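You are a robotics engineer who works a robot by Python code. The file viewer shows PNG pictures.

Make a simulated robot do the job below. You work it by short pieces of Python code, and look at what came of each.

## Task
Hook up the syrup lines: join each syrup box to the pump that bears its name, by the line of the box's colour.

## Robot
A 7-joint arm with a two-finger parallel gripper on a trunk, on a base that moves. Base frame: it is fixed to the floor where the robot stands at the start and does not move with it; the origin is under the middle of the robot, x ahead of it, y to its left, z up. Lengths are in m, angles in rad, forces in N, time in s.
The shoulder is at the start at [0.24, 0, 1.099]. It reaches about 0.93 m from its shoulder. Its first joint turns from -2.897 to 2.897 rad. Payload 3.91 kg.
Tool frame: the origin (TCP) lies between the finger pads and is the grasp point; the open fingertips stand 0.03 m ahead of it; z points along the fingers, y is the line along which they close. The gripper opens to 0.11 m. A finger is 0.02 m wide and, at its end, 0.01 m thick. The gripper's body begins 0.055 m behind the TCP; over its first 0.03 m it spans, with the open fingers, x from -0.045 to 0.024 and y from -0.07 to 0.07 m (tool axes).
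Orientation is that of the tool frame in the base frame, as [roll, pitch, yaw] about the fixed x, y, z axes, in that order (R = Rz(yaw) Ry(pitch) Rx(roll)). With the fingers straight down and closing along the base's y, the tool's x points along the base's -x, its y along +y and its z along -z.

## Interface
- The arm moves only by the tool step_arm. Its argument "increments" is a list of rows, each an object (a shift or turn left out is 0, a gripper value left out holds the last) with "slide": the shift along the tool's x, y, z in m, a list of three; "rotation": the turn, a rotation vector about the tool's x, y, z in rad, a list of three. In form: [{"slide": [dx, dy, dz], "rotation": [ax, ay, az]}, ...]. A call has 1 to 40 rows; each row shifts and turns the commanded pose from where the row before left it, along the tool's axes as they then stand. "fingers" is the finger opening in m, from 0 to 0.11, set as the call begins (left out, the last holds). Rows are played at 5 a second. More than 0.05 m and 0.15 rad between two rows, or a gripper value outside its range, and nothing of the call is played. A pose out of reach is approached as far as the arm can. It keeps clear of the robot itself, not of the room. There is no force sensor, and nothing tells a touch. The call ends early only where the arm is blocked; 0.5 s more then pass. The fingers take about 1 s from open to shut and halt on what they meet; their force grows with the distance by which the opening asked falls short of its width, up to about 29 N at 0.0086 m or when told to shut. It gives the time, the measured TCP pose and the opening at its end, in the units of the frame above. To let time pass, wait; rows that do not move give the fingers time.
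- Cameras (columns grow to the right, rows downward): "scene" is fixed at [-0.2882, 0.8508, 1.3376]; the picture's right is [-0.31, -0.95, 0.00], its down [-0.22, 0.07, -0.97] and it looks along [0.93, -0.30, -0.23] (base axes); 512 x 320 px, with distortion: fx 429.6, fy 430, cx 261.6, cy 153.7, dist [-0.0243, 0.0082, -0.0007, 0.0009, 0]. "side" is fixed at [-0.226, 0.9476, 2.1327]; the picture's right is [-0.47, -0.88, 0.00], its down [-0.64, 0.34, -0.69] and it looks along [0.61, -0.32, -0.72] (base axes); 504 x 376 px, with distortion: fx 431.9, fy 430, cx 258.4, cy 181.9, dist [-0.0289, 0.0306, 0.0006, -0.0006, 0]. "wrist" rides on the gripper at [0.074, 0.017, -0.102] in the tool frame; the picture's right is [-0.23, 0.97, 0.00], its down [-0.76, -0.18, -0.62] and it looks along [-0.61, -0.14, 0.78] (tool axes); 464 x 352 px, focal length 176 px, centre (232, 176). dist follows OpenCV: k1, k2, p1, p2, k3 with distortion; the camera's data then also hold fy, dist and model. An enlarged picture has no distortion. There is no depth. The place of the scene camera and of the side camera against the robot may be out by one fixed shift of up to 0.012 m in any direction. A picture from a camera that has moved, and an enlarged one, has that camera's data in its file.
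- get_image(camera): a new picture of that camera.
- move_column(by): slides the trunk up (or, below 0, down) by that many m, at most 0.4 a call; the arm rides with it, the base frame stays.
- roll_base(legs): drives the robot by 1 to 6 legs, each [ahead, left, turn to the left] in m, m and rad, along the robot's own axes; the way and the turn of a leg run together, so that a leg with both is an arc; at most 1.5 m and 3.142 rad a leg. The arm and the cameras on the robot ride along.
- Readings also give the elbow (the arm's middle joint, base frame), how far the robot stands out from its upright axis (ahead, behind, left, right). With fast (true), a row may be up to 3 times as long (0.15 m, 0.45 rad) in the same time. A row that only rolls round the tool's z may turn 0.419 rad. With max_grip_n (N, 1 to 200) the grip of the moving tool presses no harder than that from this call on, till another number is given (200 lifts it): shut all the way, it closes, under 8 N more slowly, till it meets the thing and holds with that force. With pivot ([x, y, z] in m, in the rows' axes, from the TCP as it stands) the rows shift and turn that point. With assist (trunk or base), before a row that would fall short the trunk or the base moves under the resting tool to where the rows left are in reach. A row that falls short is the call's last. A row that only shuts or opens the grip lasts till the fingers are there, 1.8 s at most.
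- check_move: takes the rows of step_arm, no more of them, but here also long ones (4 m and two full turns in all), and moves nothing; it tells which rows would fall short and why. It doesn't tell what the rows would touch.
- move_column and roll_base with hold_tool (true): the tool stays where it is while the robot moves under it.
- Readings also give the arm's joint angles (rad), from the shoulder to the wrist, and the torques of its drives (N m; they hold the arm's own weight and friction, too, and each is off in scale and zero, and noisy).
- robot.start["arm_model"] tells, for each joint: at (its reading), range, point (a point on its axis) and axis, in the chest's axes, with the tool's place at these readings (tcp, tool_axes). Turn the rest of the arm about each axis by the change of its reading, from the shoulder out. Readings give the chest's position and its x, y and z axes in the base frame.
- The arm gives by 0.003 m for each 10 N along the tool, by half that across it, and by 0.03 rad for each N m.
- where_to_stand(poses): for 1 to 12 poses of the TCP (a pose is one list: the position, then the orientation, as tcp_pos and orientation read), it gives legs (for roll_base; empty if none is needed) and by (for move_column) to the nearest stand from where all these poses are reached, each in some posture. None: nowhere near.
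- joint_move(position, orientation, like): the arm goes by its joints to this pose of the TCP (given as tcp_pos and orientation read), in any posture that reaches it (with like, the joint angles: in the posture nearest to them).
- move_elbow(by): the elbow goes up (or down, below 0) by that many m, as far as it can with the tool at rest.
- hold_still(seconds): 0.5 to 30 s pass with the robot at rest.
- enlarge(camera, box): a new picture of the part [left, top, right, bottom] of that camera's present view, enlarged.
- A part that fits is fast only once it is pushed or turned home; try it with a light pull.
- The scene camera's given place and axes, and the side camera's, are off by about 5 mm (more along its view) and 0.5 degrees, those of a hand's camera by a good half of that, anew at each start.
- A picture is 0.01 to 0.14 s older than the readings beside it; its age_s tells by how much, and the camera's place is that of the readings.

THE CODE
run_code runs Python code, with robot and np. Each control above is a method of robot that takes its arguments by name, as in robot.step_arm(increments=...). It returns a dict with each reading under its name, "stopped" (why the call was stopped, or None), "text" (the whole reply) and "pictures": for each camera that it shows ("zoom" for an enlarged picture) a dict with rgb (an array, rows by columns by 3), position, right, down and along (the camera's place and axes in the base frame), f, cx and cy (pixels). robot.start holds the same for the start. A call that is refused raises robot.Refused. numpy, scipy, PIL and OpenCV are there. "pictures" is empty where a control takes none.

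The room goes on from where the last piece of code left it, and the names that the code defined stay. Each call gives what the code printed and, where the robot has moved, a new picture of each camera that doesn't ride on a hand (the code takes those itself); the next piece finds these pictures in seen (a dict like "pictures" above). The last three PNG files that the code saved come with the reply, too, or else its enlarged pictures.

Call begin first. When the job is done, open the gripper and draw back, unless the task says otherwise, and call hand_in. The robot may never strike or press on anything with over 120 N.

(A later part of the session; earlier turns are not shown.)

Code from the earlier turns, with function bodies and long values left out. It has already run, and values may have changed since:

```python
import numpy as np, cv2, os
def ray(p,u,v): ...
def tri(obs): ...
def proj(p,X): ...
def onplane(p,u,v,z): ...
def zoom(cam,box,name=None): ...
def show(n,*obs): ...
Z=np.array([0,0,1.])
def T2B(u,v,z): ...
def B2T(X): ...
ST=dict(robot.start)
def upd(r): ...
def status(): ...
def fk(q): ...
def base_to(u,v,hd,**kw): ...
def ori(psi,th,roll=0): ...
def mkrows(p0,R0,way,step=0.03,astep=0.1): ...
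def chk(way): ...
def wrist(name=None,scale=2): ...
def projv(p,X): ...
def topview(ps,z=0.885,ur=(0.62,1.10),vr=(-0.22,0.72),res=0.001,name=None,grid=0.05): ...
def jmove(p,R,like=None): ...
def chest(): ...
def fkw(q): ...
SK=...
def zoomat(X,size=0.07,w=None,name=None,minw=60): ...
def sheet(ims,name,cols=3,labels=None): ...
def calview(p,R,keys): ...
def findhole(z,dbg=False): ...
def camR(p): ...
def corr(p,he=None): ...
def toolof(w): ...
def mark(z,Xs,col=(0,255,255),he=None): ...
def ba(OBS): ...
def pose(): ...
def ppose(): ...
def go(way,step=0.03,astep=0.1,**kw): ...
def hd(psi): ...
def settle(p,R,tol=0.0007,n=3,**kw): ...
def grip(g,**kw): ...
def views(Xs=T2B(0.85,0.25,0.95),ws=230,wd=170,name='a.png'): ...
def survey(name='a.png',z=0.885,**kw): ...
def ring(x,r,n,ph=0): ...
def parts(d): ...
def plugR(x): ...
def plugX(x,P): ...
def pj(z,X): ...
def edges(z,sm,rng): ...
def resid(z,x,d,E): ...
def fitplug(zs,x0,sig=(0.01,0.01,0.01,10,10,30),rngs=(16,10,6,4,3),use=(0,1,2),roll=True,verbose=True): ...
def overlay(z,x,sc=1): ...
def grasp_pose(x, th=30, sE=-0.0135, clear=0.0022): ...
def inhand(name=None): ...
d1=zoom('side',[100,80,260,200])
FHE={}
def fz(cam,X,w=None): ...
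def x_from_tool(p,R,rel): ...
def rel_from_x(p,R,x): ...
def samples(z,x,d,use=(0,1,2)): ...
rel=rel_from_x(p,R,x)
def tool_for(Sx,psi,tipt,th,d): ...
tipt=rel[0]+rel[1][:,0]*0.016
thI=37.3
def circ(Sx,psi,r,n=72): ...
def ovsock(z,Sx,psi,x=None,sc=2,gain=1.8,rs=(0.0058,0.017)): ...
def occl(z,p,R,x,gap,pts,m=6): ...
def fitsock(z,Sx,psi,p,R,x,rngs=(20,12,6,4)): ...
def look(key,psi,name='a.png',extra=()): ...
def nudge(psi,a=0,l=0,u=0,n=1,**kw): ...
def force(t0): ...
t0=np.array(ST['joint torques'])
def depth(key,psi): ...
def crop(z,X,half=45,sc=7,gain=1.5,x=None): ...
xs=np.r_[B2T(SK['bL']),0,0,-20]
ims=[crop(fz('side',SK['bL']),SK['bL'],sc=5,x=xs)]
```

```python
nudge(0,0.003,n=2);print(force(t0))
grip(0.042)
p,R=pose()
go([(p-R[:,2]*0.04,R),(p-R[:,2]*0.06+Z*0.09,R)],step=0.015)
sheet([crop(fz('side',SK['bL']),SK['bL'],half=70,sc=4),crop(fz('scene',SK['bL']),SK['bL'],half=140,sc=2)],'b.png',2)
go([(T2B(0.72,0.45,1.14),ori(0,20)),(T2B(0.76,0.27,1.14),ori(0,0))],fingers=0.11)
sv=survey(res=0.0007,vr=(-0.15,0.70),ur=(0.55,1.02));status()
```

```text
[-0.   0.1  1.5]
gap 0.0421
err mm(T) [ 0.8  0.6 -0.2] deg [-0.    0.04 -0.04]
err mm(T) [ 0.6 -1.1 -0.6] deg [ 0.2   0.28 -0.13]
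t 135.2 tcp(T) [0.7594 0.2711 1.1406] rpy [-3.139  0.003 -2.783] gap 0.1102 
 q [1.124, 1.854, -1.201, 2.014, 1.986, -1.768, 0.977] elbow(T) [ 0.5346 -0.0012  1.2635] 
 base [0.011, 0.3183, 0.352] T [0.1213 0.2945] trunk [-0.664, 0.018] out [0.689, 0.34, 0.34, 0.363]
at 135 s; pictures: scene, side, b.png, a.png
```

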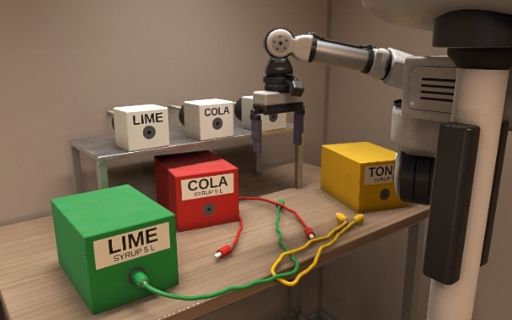

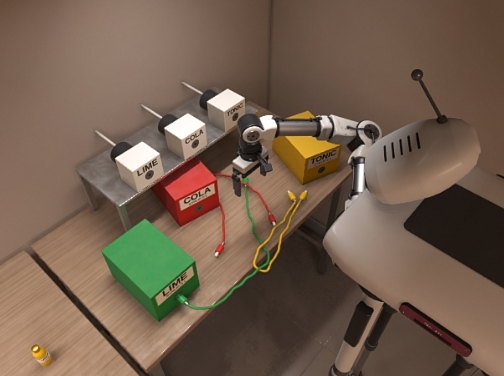

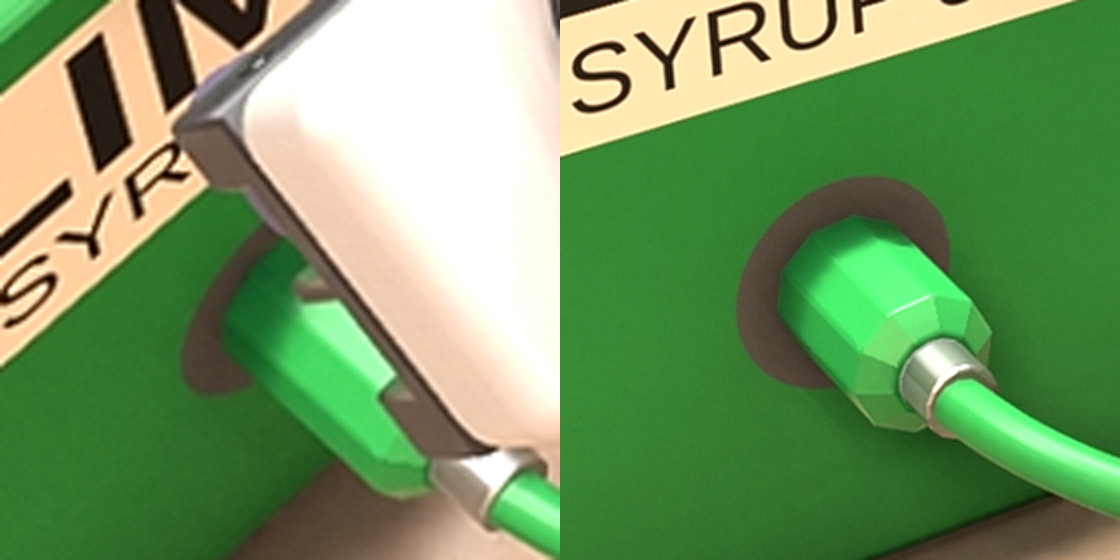

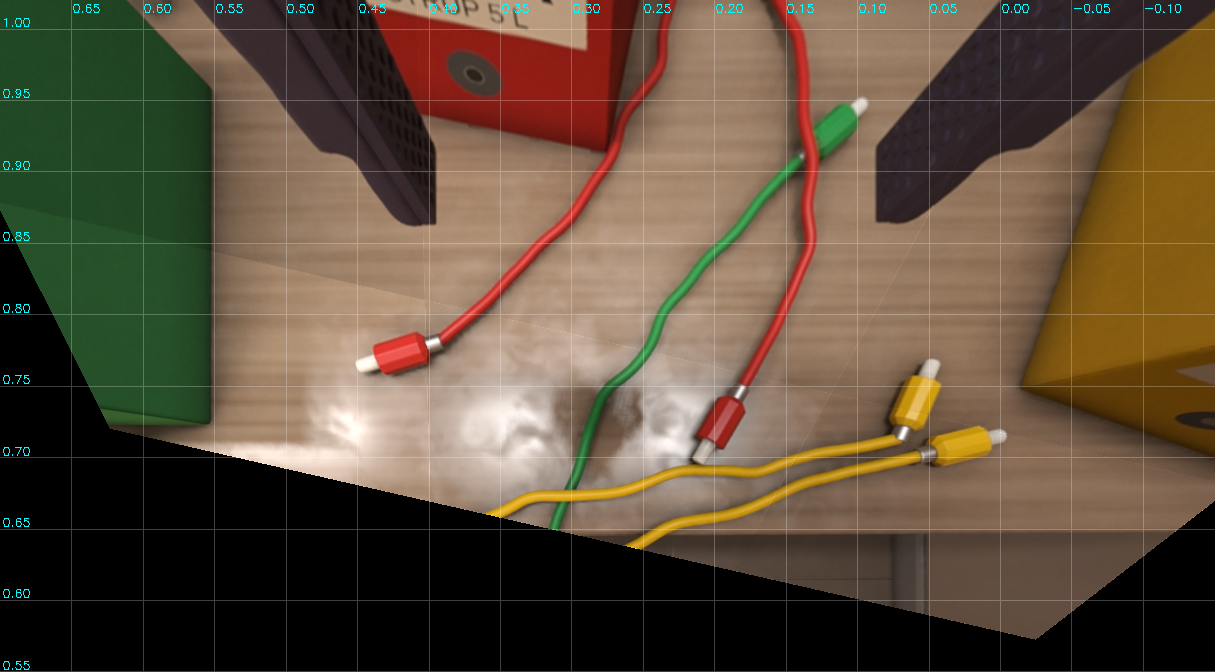

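```python
def pview(x,size=0.085):
    return corr(zoomat(T2B(*x[:3])-hd(x[3])*0.014,size))
x0=np.array([0.7675,0.435,0.891,108,0,0])
v1=pview(x0);x=fitplug([v1],x0,sig=(.005,.005,.0005,10,2,30))
Pg,Rg=grasp_pose(x,28)
go([(T2B(0.77,0.36,1.08),ori(60,15)),(Pg-Rg[:,2]*0.06+Z*0.02,Rg),(Pg-Rg[:,2]*0.04,Rg)],fingers=0.04)
v2=pview(x);x=fitplug([v1,v2],x,sig=(.005,.005,.003,10,5,30))
sheet([overlay(v,x,1.4) for v in(v1,v2)],'a.png',2);status()
```

```text
fit [0.7675 0.4328 0.8883] [107.8   0.9  16.8] inl 0.9
err mm(T) [-1.5  0.4 -1. ] deg [-0.18 -0.29  0.19]
fit [0.7673 0.4324 0.8891] [107.6   0.2  38.9] inl 0.88
t 140.0 tcp(T) [0.7832 0.3882 0.9502] rpy [ 3.138  0.493 -0.908] gap 0.0405 
 q [0.96, 1.241, -1.405, 1.984, 1.712, -1.539, -0.873] elbow(T) [0.5856 0.0344 1.0403] 
 base [0.011, 0.3183, 0.35] T [0.1213 0.2945] trunk [-0.664, 0.018] out [0.748, 0.34, 0.34, 0.34]
at 140 s; pictures: scene, side, a.png
```

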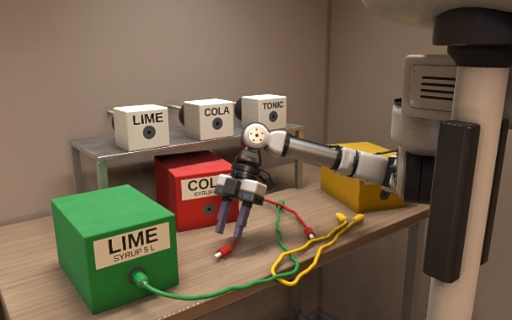

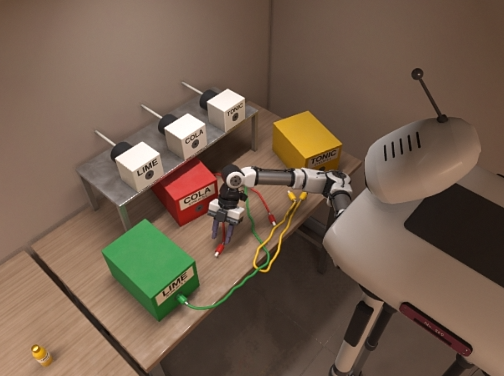

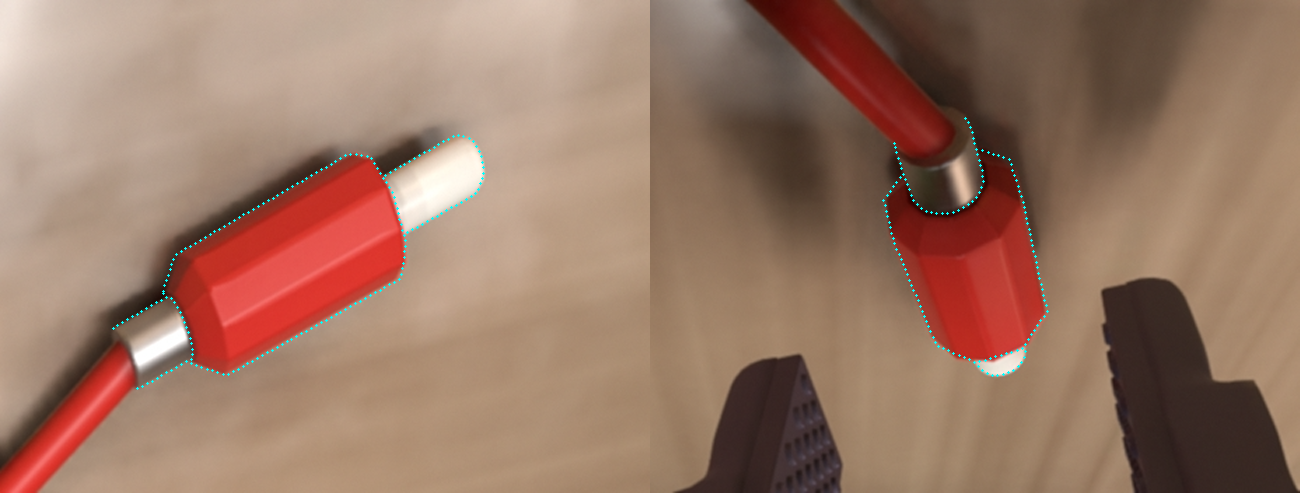

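```python
upd(robot.move_elbow(by=0.1))
def grasp_pose(x,th=28,sE=-0.0135,clear=0.002):
    O=T2B(*x[:3]);R=ori(x[3],th);E=O+hd(x[3])*sE
    E[2]=min(max(x[2]-0.0107,0.8785),0.8810)+clear+0.01*np.sin(np.radians(th))
    return E-0.03*R[:,2],R
def do_grip(x,th=28,lift=0.05):
    global rel,tipt,Pg,Rg
    Pg,Rg=grasp_pose(x,th)
    go((Pg-Rg[:,2]*0.022,Rg),step=0.012);go((Pg-Rg[:,2]*0.006,Rg),step=0.008);go((Pg,Rg),step=0.004)
    za=pview(x,0.07);t0=np.array(ST['joint torques'])
    grip(0.0)
    p,R=pose();rel=rel_from_x(p,R,x);rel[0][1]=0
    go((Pg+Z*lift,Rg),step=0.012)
    z0=zoomat(Pg+Z*lift+Rg@[0.005,0,0.02],0.065);p,R=toolof(z0);zh=corr(z0)
    x0=x_from_tool(p,R,rel);x1=fitplug([zh],x0,sig=(.0005,.0005,.002,1,4,30))
    r1=rel_from_x(p,R,x1);print('gap',ST['finger_gap'],'rel pick',rel[0],rel[1][:,0],'\n rel seen',r1[0],r1[1][:,0])
    sheet([overlay(za,x,1.4),overlay(zh,x1,1.4)],'a.png',2)
    return r1
r1=do_grip(x);status()
```

```text
err mm(T) [ 2.7  0.  -0.3] deg [ 0.23  0.12 -0.07]
err mm(T) [-1.5 -1.2  0.9] deg [-0.02 -0.3  -0.01]
err mm(T) [ 0.6 -0.  -0.3] deg [-0.16  0.4  -0.07]
gap 0.0205
err mm(T) [ 1.   0.7 -1.2] deg [0.2  0.08 0.  ]
fit [0.7664 0.4313 0.9407] [107.7  -1.   41.6] inl 0.58
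gap 0.0205 rel pick [-0.0135  0.      0.033 ] [-0.8845 -0.0013  0.4666] 
 rel seen [-0.0138  0.      0.0323] [-0.8766  0.002   0.4813]
t 146.7 tcp(T) [0.7747 0.4054 0.9629] rpy [-3.14   0.485 -0.905] gap 0.0205 
 q [0.953, 1.546, -1.6, 2.012, 1.906, -1.234, -0.89] elbow(T) [0.596  0.019  1.1514] 
 base [0.011, 0.3183, 0.35] T [0.1213 0.2945] trunk [-0.665, 0.017] out [0.739, 0.34, 0.34, 0.34]
at 147 s; pictures: scene, side, a.png
```

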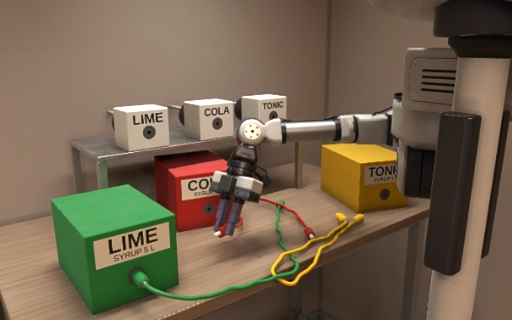

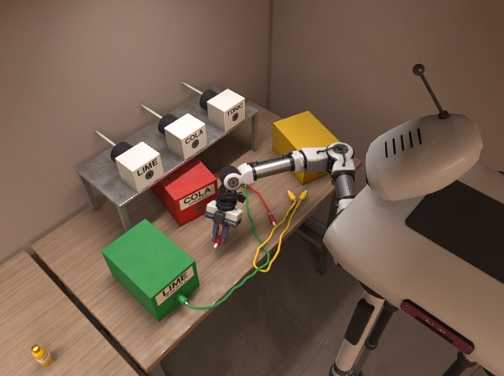

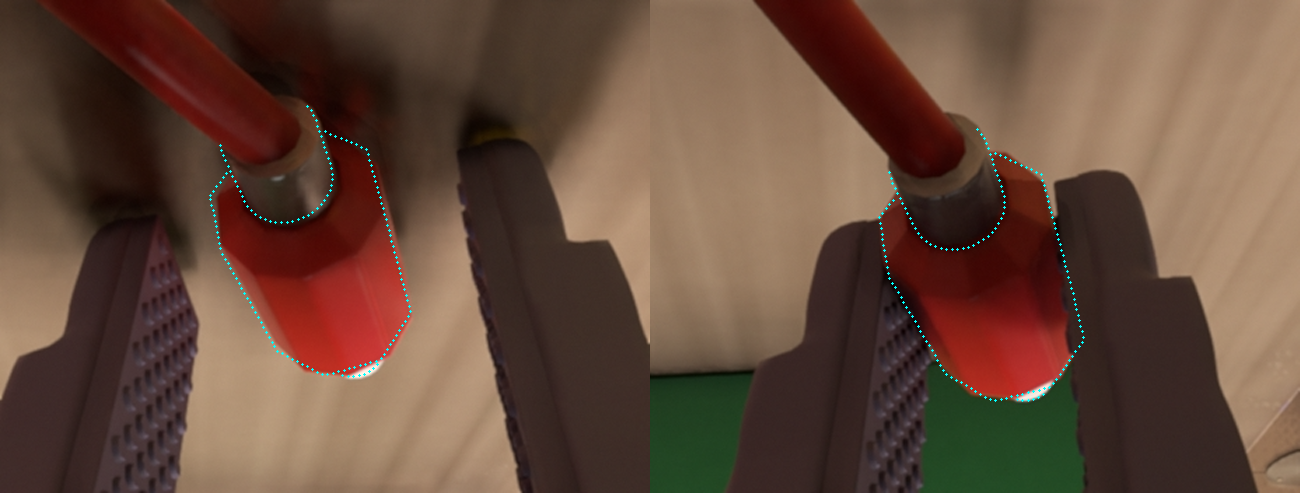

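```python
def setrel(r):
    global rel,tipt,thI
    rel=r;tipt=rel[0]+rel[1][:,0]*0.016;thI=np.degrees(np.arctan2(rel[1][2,0],-rel[1][0,0]));print('tip',tipt,'tilt',thI)
setrel(r1)
psi=-11
way=[tool_for(T2B(0.80,0.44,0.96),70,tipt,thI,0),tool_for(T2B(0.85,0.41,0.96),30,tipt,thI,0),tool_for(SK['bC']+Z*0.02,psi,tipt,thI,-0.045)]
chk(way);go(way,step=0.012,astep=0.08);status()
zC1=zoomat(SK['bC'],0.07);wC=wrist()
views(T2B(0.85,0.28,0.93),ws=230,wd=170)
t=topview([corr(wC)],z=0.879,ur=(0.86,1.0),vr=(0.24,0.48),res=0.0003,grid=0.02)
sheet([t,ovsock(corr(zC1),SK['bC'],psi,sc=1.3)],'b.png',2)
```

```text
tip [-0.0278  0.0001  0.04  ] tilt 28.76724101404825
every row is in reach
err mm(T) [-1.6  0.4  2.8] deg [-0.18 -0.1  -0.24]
t 152.6 tcp(T) [0.847  0.3739 0.969 ] rpy [ 3.14   0.501 -2.977] gap 0.0205 
 q [0.81, 1.74, -1.7, 2.157, 1.131, -1.365, 1.62] elbow(T) [0.6285 0.0568 1.2206] 
 base [0.011, 0.3183, 0.35] T [0.1213 0.2945] trunk [-0.675, 0.007] out [0.752, 0.34, 0.34, 0.34]
at 153 s; pictures: scene, side, a.png, b.png
```

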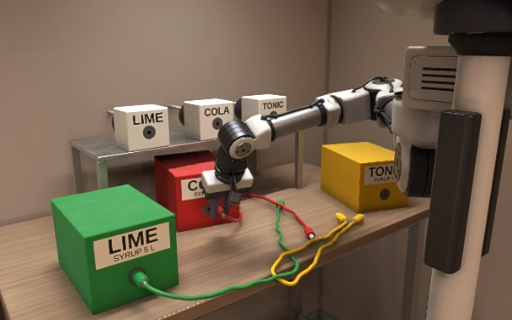

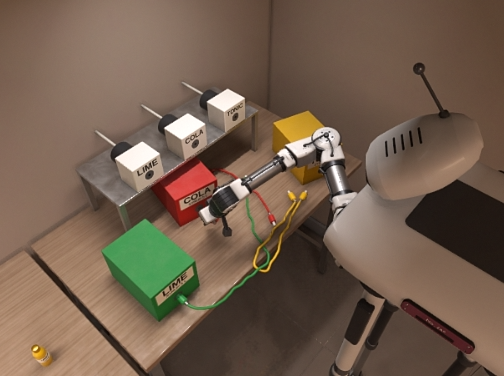

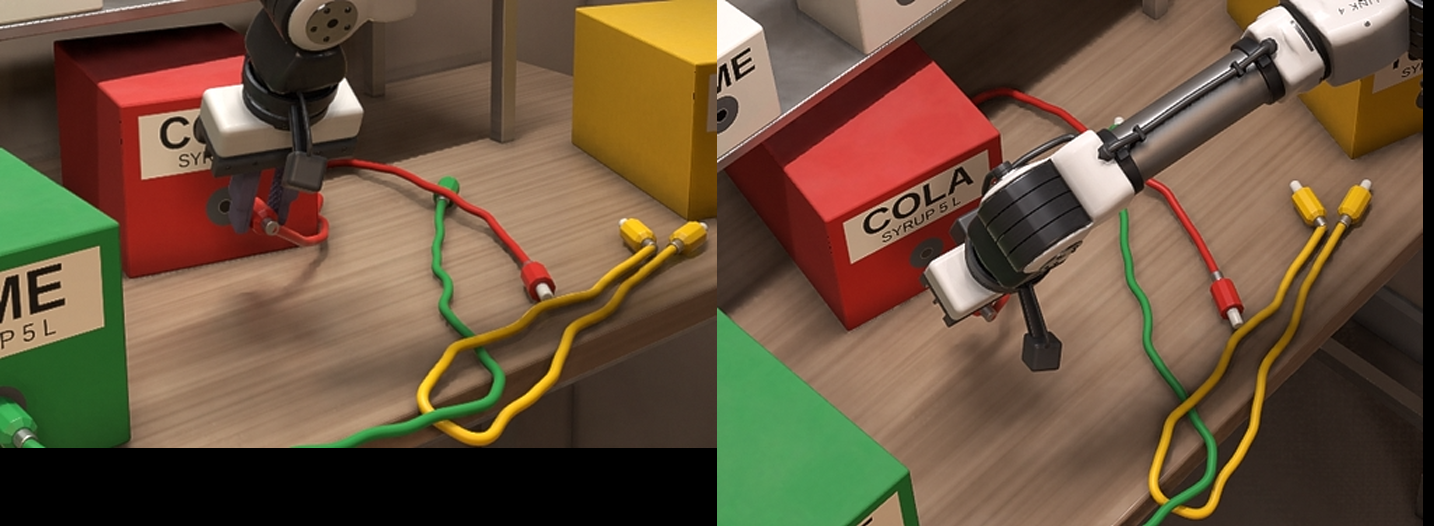

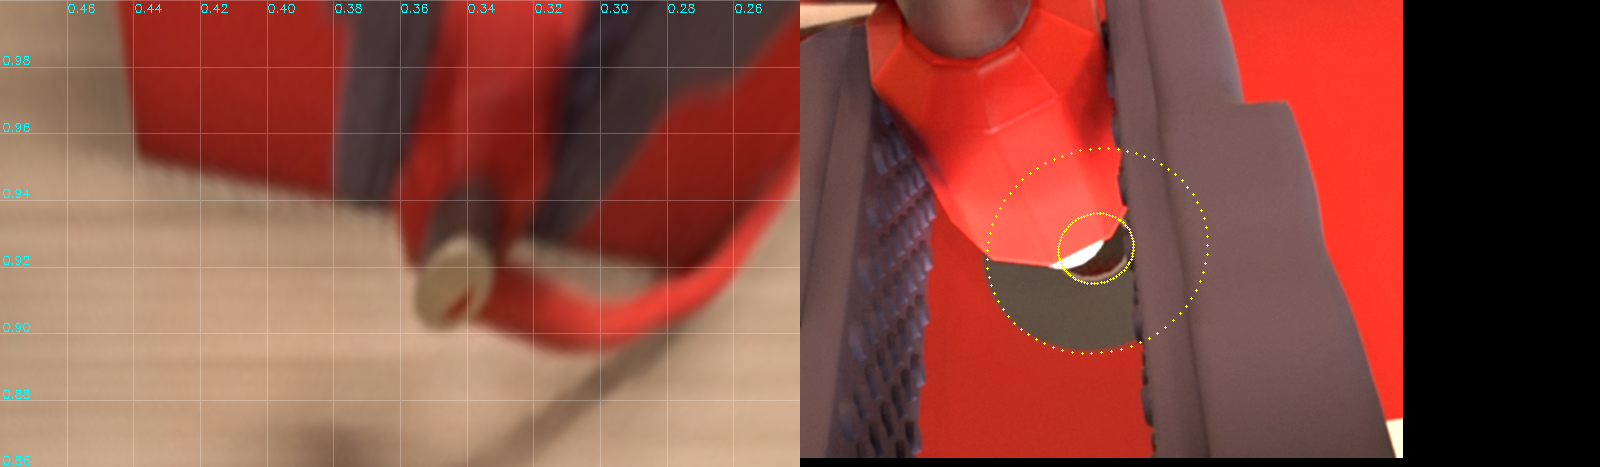

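```python
def align(key,psi):
    P,R=tool_for(SK[key],psi,tipt,thI,-0.014)
    go([(P-hd(psi)*0.012,R),(P,R)],step=0.008)
    off=look(key,psi)
    nudge(psi,-0.008-off[0],-off[1],-off[2],n=2);off=look(key,psi)
    nudge(psi,-0.0035-off[0],-off[1]*0.8,-off[2]*0.8,n=2);off=look(key,psi)
    for i in range(2):
        if np.hypot(off[1],off[2])<0.0007: break
        nudge(psi,0,-off[1]*0.7,-off[2]*0.7,n=1);off=look(key,psi)
    return off
psi=-12;off=align('bC',psi)
```

```text
err mm(T) [-1.6  0.6 -1.7] deg [-0.2  -0.09  0.39]
sock shift mm [-0.6  1.4] n 55 inl 40
tip-socket mm (along,left,up) [-12.3   0.2   0.2] plug yaw,pitch [-12.3  -0.1]
sock shift mm [0.2 1.5] n 47 inl 30
tip-socket mm (along,left,up) [-8.6  0.5  0.4] plug yaw,pitch [-12.3  -0.2]
sock shift mm [-1.4  0. ] n 40 inl 25
tip-socket mm (along,left,up) [-4.7 -0.1  1.4] plug yaw,pitch [-12.3  -0.2]
sock shift mm [-1.2  1. ] n 42 inl 25
tip-socket mm (along,left,up) [-4.9 -0.1  0.6] plug yaw,pitch [-12.4  -0.2]
at 156 s; pictures: scene, side, a.png
```

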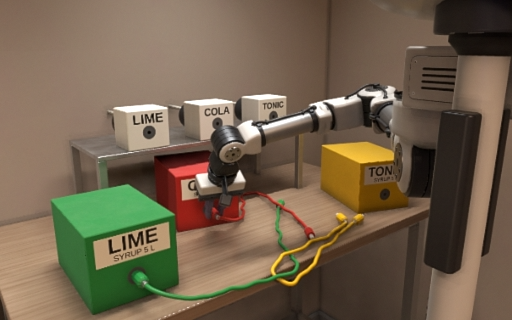

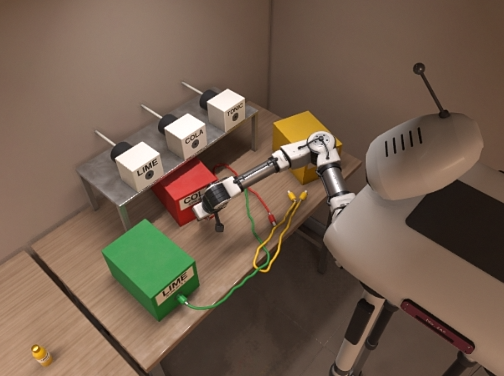

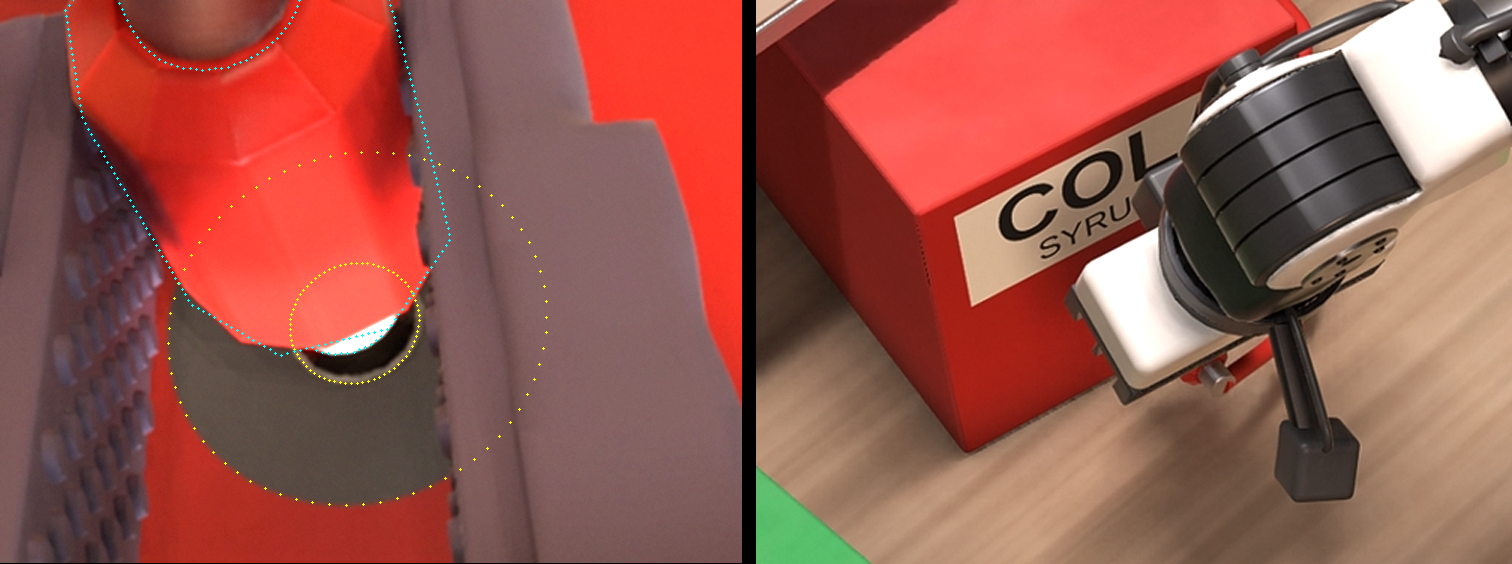

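```python
def push(key,psi,fmax=22,nmax=14):
    global t0
    t0=np.array(ST['joint torques']);nudge(psi,0,0,-0.0000,n=1);tot=0;hist=[]
    for i in range(nmax):
        nudge(psi,0.003,n=2);tot+=3;F=force(t0);d=depth(key,psi);Fa=T2B(*F)@hd(psi);hist.append((d[0],Fa));print(tot,d,F)
        if np.linalg.norm(F)>fmax or (d[0]<3.5 and Fa>9): print('stop');break
        if d[0]>14.8 and Fa>14: break
    return hist
nudge(psi,0,0,-0.0004)
h=push('bC',psi);off=look('bC',psi)
```

```text
3 [-2.9  1.1  0. ] [-0.5  0.1  0. ]
6 [-0.7  0.1 -0.9] [-0.5  0.1  0.4]
9 [ 4.6 -1.2 -2.3] [-0.1 -0.2  0.1]
12 [ 5.9 -0.6 -0.9] [ 1.  -1.4  0. ]
15 [11.1 -0.5  0. ] [ 2.7 -0.3 -0.6]
18 [12.7  0.1 -0.1] [ 3.2 -0.2  0. ]
21 [12.9 -0.6 -0.2] [ 7.5 -1.1  0.4]
24 [13.8 -1.2 -0.3] [11.3 -2.1 -1.5]
27 [13.5  0.1 -0.8] [13.7 -1.4 -1.8]
30 [18.7 -0.8 -0.1] [11.9 -1.4  0.3]
33 [18.3  0.2 -0.9] [19.5 -0.5 -0.7]
sock shift mm [0.2 0.4] n 19 inl 19
tip-socket mm (along,left,up) [18.3 -0.  -1.3] plug yaw,pitch [-12.1  -1. ]
at 164 s; pictures: scene, side, a.png
```

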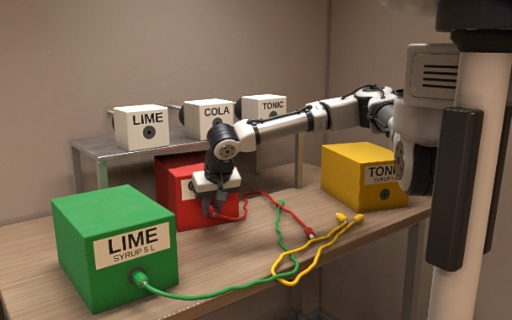

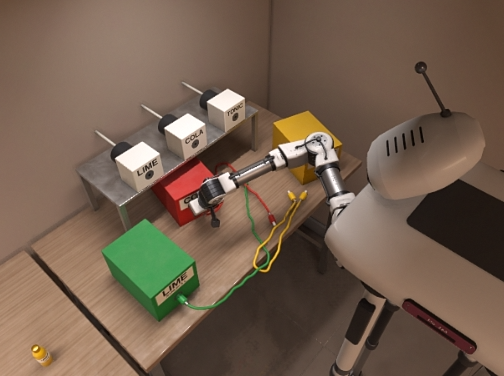

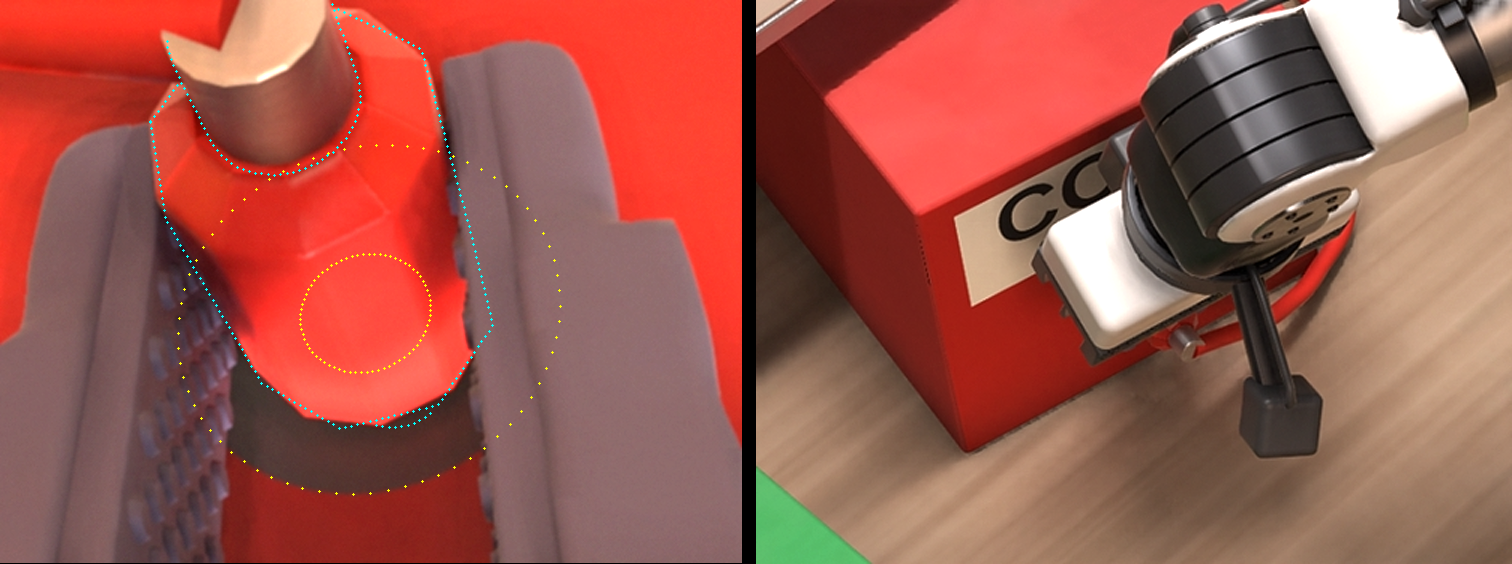

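```python
def pulltest(key,psi):
    for i in range(9):
        Fa=T2B(*force(t0))@hd(psi);a=-0.004 if Fa>5 else -0.0025
        nudge(psi,a,n=2);F=force(t0);d=depth(key,psi);Fa=T2B(*F)@hd(psi);print(a,d,F)
        if Fa<-4.5 or d[0]<12: break
    ok=Fa<-4.5 and d[0]>14
    nudge(psi,min(0.004,-Fa*0.0005) if Fa<0 else 0,n=2);print('held' if ok else 'NOT HELD',depth(key,psi),force(t0));return ok
ok=pulltest('bC',psi)
if ok:
    grip(0.036);p,R=pose()
    go([(p-R[:,2]*0.04,R),(p-R[:,2]*0.07+Z*0.08-hd(psi)*0.03,R)],step=0.015)
    go([(T2B(0.76,0.24,1.14),ori(0,0))],fingers=0.11)
    sheet([crop(fz('side',SK['bC']),SK['bC'],half=70,sc=4),crop(fz('scene',SK['bC']),SK['bC'],half=90,sc=3)],'b.png',2)
    sv=survey(res=0.0007,vr=(-0.15,0.60),ur=(0.58,1.10));status()
```

```text
-0.004 [18.6 -1.2  0.4] [11.6 -1.2 -0.2]
-0.004 [17.7  0.  -1. ] [ 3.9 -1.   1. ]
-0.0025 [18.1 -1.5 -1.2] [-3.6 -1.6  1.1]
-0.0025 [18.7 -0.1 -0.1] [-7.1 -2.2  1.5]
held [18.4 -0.3  0.6] [-1.2 -0.9  0.5]
gap 0.0356
err mm(T) [1.4 1.  1.6] deg [ 0.13  0.02 -0.01]
err mm(T) [-1.1 -1.5 -1.1] deg [-0.35 -0.22 -0.34]
t 172.4 tcp(T) [0.7611 0.2415 1.1411] rpy [ 3.136 -0.003 -2.778] gap 0.1094 
 q [1.185, 1.848, -1.213, 1.995, 1.984, -1.766, 0.892] elbow(T) [ 0.5187 -0.0124  1.2603] 
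 base [0.011, 0.3183, 0.352] T [0.1213 0.2945] trunk [-0.664, 0.018] out [0.694, 0.34, 0.34, 0.376]
at 172 s; pictures: scene, side, b.png, a.png
```

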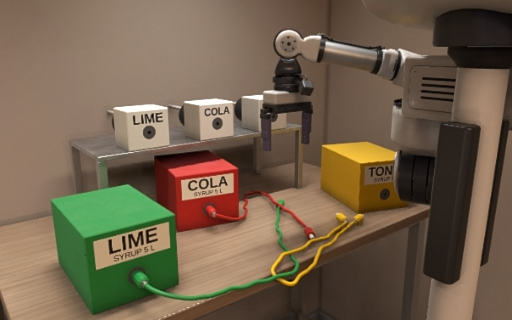

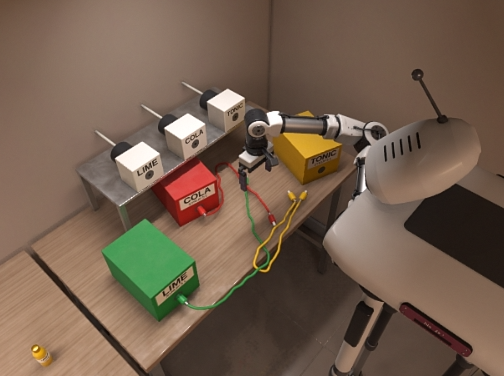

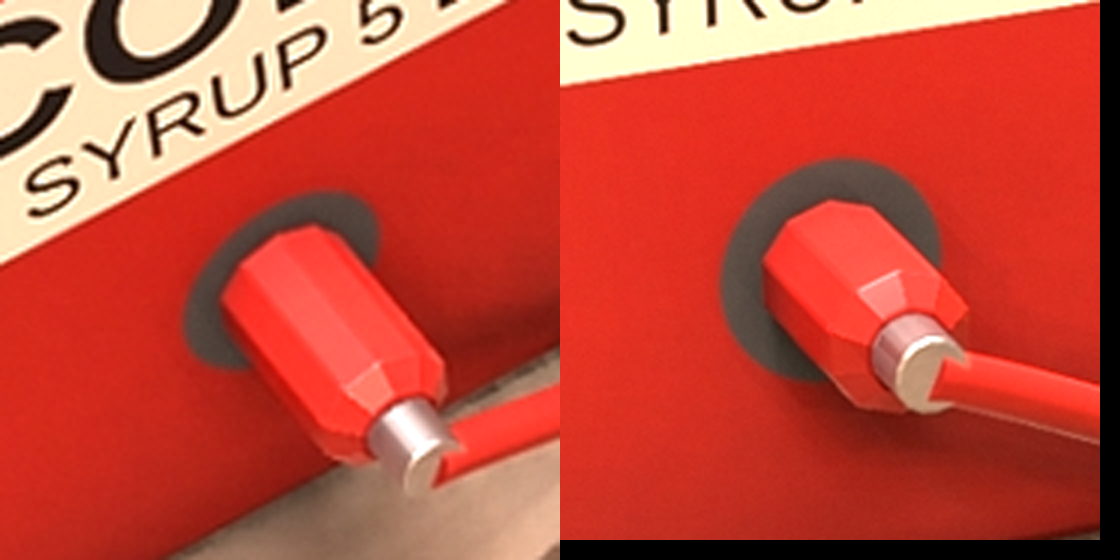

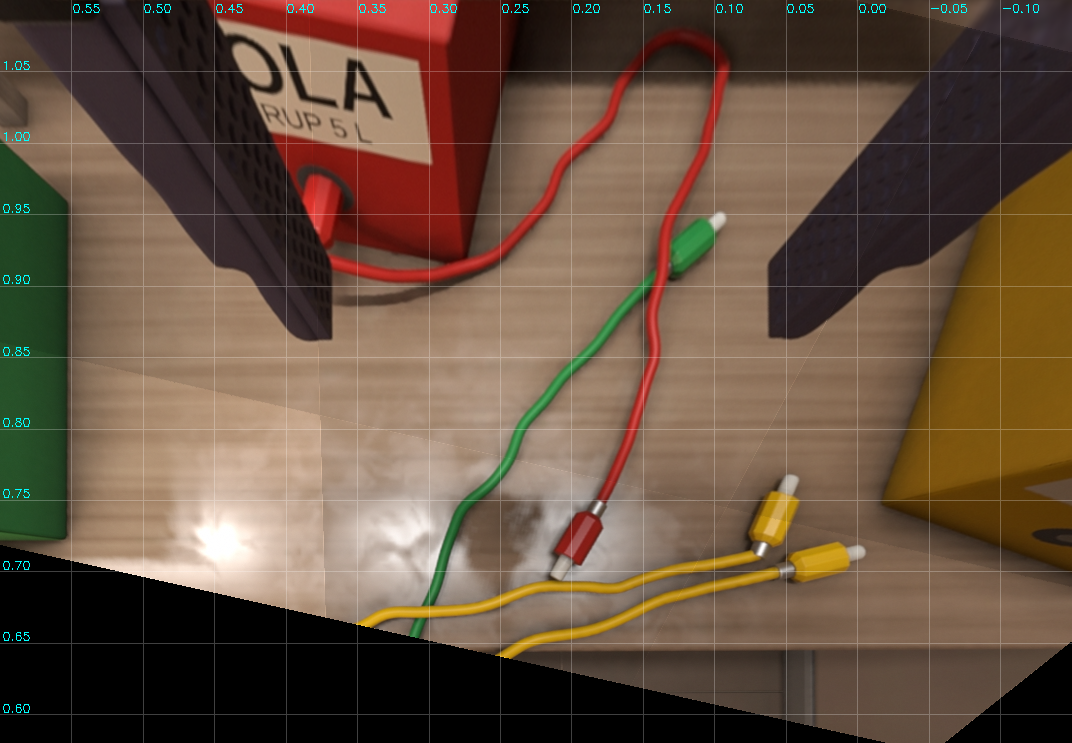

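```python
x0=np.array([0.7105,0.202,0.8895,152,0,0])
v1=pview(x0);x=fitplug([v1],x0,sig=(.005,.005,.0005,10,2,30))
Pg,Rg=grasp_pose(x,20)
way=[(T2B(0.76,0.21,1.08),ori(80,10)),(Pg-Rg[:,2]*0.06+Z*0.03,Rg),(Pg-Rg[:,2]*0.04,Rg)]
chk(way+[(Pg,Rg)])
go(way,fingers=0.032)
v2=pview(x);x=fitplug([v1,v2],x,sig=(.005,.005,.003,10,5,30))
sheet([overlay(v,x,1.4) for v in(v1,v2)],'a.png',2);status()
```

```text
fit [0.7093 0.204  0.8882] [149.6  -0.7  -4.3] inl 0.94
every row is in reach
err mm(T) [ 3.7  4.  -1. ] deg [ 0.36 -0.18  0.2 ]
fit [0.709  0.2044 0.8912] [149.3  -0.1  -3.1] inl 0.8
t 178.5 tcp(T) [0.7379 0.181  0.9507] rpy [ 3.136  0.345 -0.18 ] gap 0.0317 
 q [1.29, 1.566, -1.585, 1.946, 1.881, -1.695, -1.936] elbow(T) [ 0.4924 -0.0457  1.1463] 
 base [0.011, 0.3183, 0.35] T [0.1213 0.2945] trunk [-0.664, 0.018] out [0.74, 0.34, 0.34, 0.402]
at 179 s; pictures: scene, side, a.png
```

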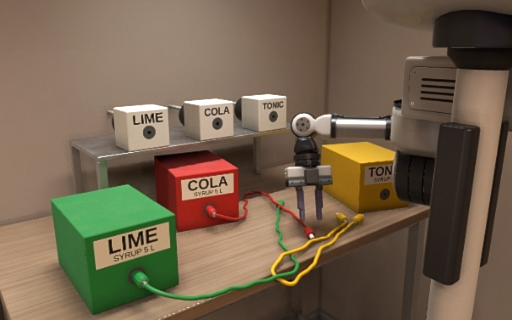

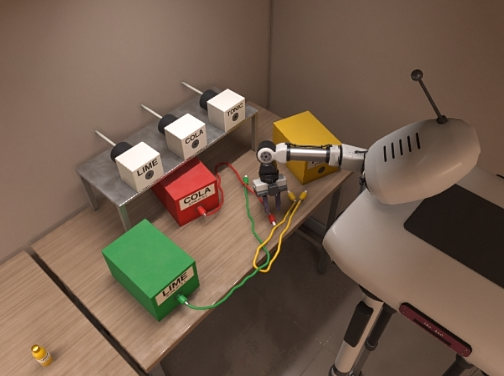

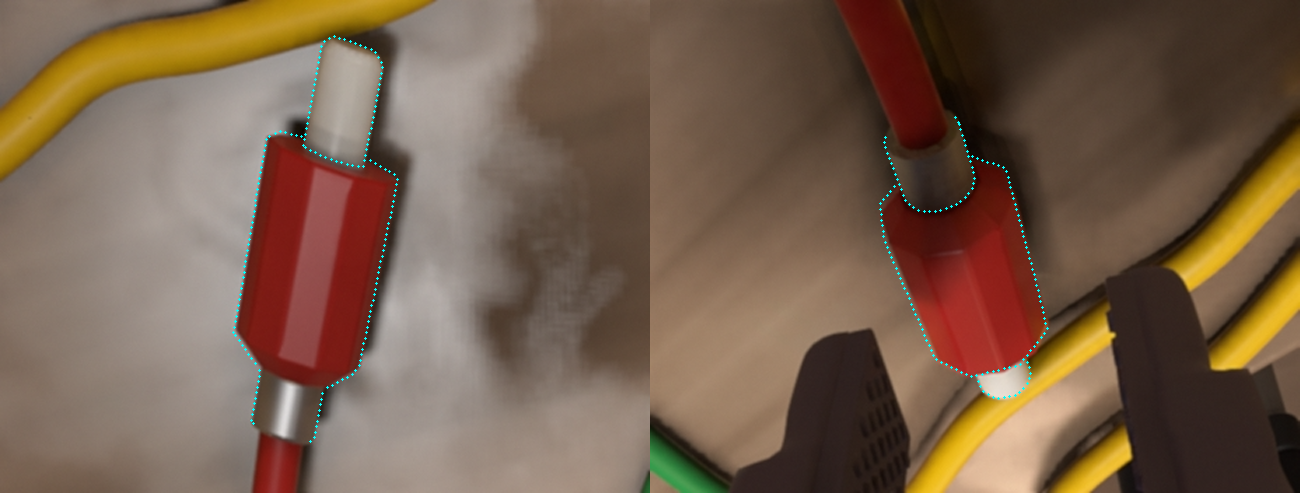

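```python
x[2]=0.8902
r1=do_grip(x,20,lift=0.06);status()
```

```text
err mm(T) [-1.9 -0.6  1. ] deg [-0.1   0.2  -0.13]
err mm(T) [ 0.2  0.4 -0.6] deg [ 0.   -0.09  0.31]
err mm(T) [-0.9 -0.8  0. ] deg [ 0.14  0.08 -0.19]
gap 0.0198
err mm(T) [-1.1 -0.7  0.8] deg [-0.29 -0.28  0.3 ]
fit [0.7095 0.206  0.9503] [148.3  -0.1 -14.5] inl 0.64
gap 0.0197 rel pick [-0.0151  0.      0.0297] [-0.9402 -0.0043  0.3406] 
 rel seen [-0.0155 -0.0003  0.0291] [-0.9367 -0.0117  0.35  ]
t 184.0 tcp(T) [0.7306 0.1929 0.9722] rpy [-3.14   0.354 -0.184] gap 0.0197 
 q [1.293, 1.541, -1.539, 1.986, 1.895, -1.724, -1.88] elbow(T) [ 0.4911 -0.0447  1.149 ] 
 base [0.011, 0.3183, 0.352] T [0.1213 0.2945] trunk [-0.666, 0.017] out [0.732, 0.34, 0.34, 0.404]
at 184 s; pictures: scene, side, a.png
```

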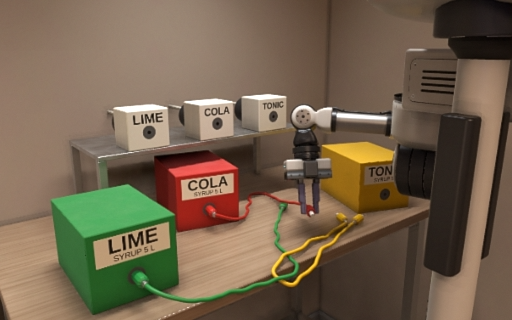

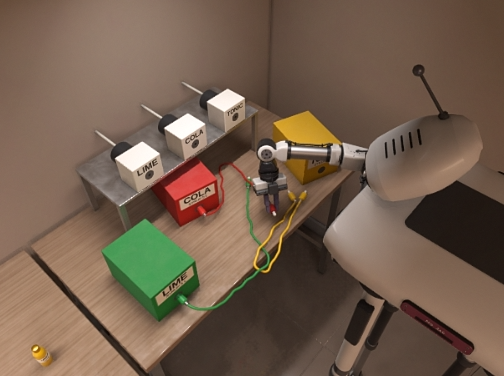

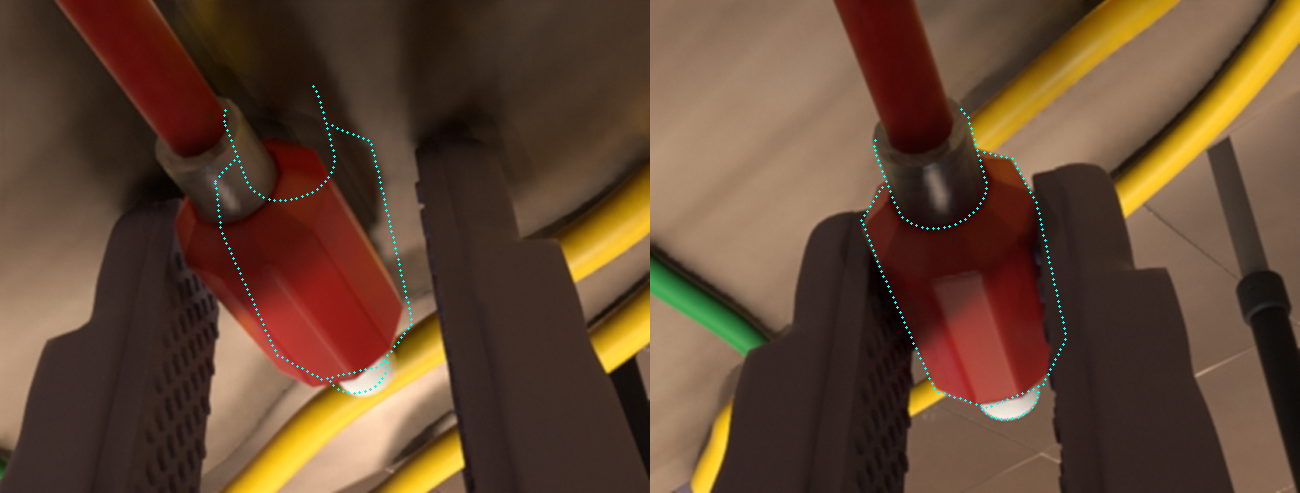

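```python
setrel(r1);psi=0
way=[(T2B(0.77,0.21,1.08),ori(120,15)),(T2B(0.83,0.25,1.15),ori(60,thI)),tool_for(SK['pC'],0,tipt,thI,-0.06)]
chk(way);go(way,step=0.015,astep=0.08);status()
views(T2B(0.85,0.25,1.0),ws=290,wd=210);w=wrist('b.png')
```

```text
tip [-0.0305 -0.0005  0.0347] tilt 20.48957096915402
every row is in reach
err mm(T) [ 1.1 -0.6 -0.8] deg [ 0.12  0.29 -0.24]
t 191.9 tcp(T) [0.9128 0.2736 1.1582] rpy [-3.14   0.363 -2.78 ] gap 0.0197 
 q [0.958, 1.874, -1.314, 1.74, 1.648, -1.518, 0.827] elbow(T) [0.5828 0.0341 1.2678] 
 base [0.011, 0.3183, 0.35] T [0.1213 0.2945] trunk [-0.666, 0.017] out [0.813, 0.34, 0.34, 0.34]
at 192 s; pictures: scene, side, a.png, b.png
```

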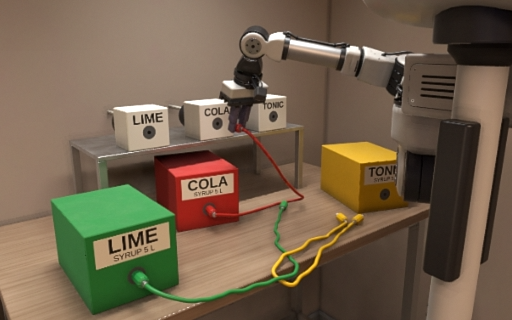

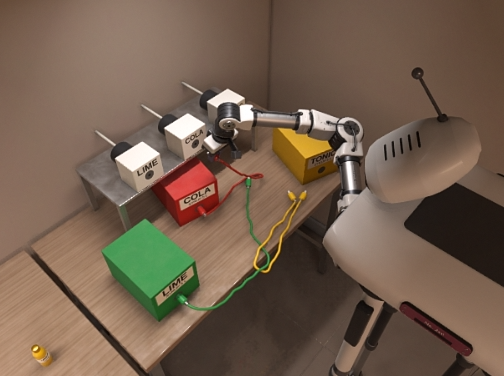

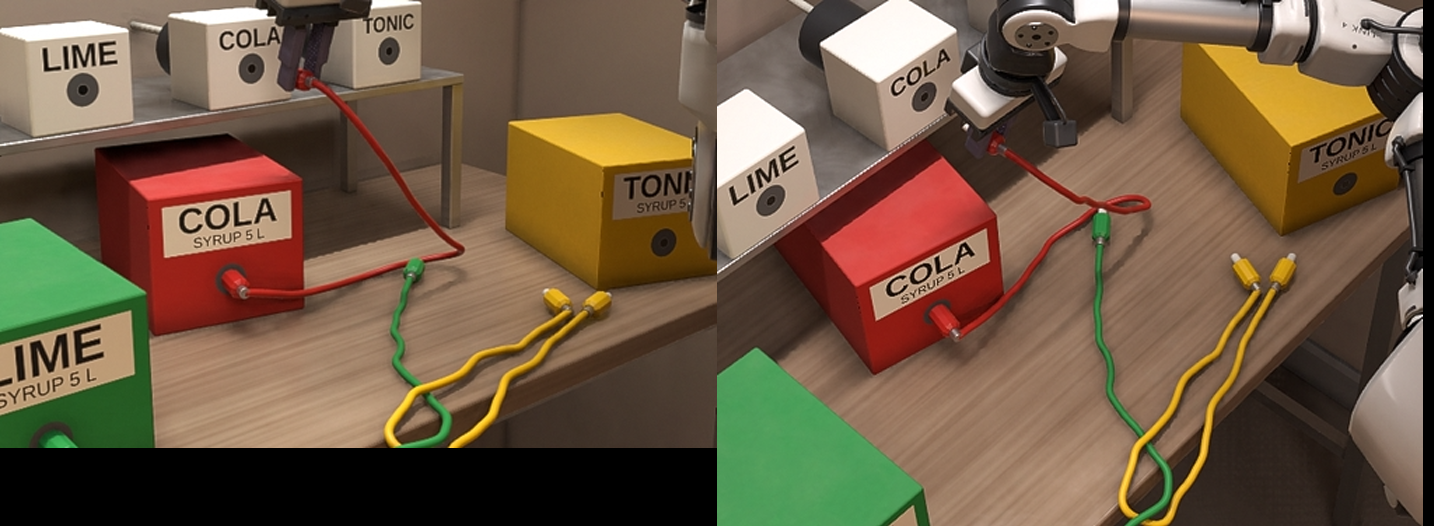

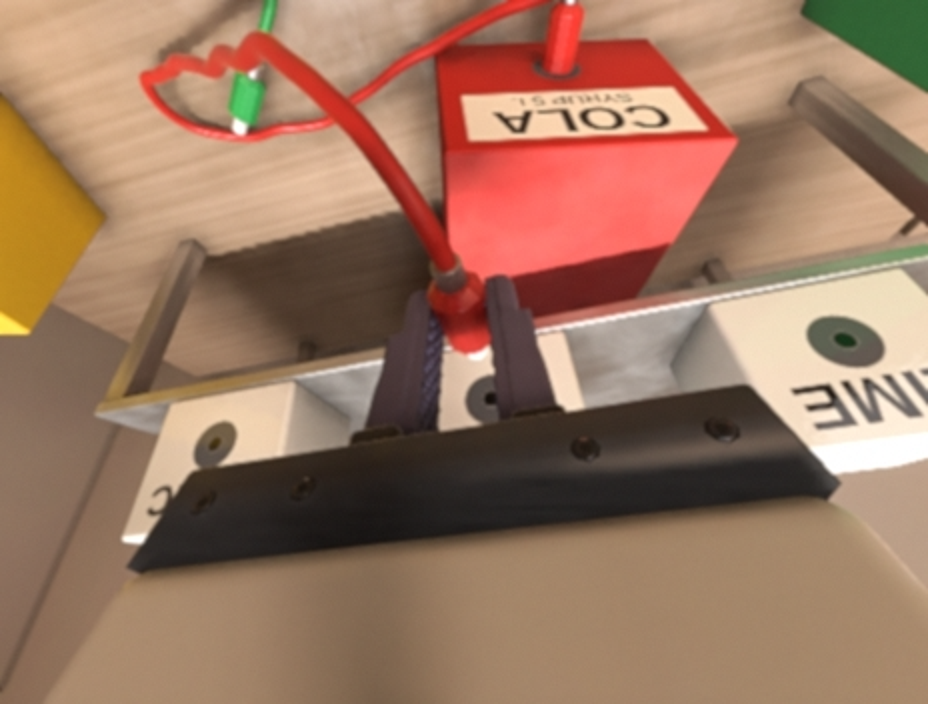

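```python
t=topview([corr(d1,FHE['side'])],z=1.193,ur=(0.97,1.15),vr=(-0.02,0.56),res=0.0005,grid=0.02,name='b.png')
off=align('pC',0)
```

```text
err mm(T) [-0.6 -1.5  1.3] deg [-0.08  0.04 -0.04]
sock shift mm [ 1.  -1.2] n 61 inl 43
tip-socket mm (along,left,up) [-13.4   0.4  -0.1] plug yaw,pitch [-0.6  0.1]
sock shift mm [0.9 0.6] n 52 inl 34
tip-socket mm (along,left,up) [-9.4  1.  -0.4] plug yaw,pitch [-0.5  0. ]
sock shift mm [0.2 1. ] n 38 inl 27
tip-socket mm (along,left,up) [-2.7 -0.4  0.3] plug yaw,pitch [-0.5  0.1]
at 195 s; pictures: scene, side, b.png, a.png
```

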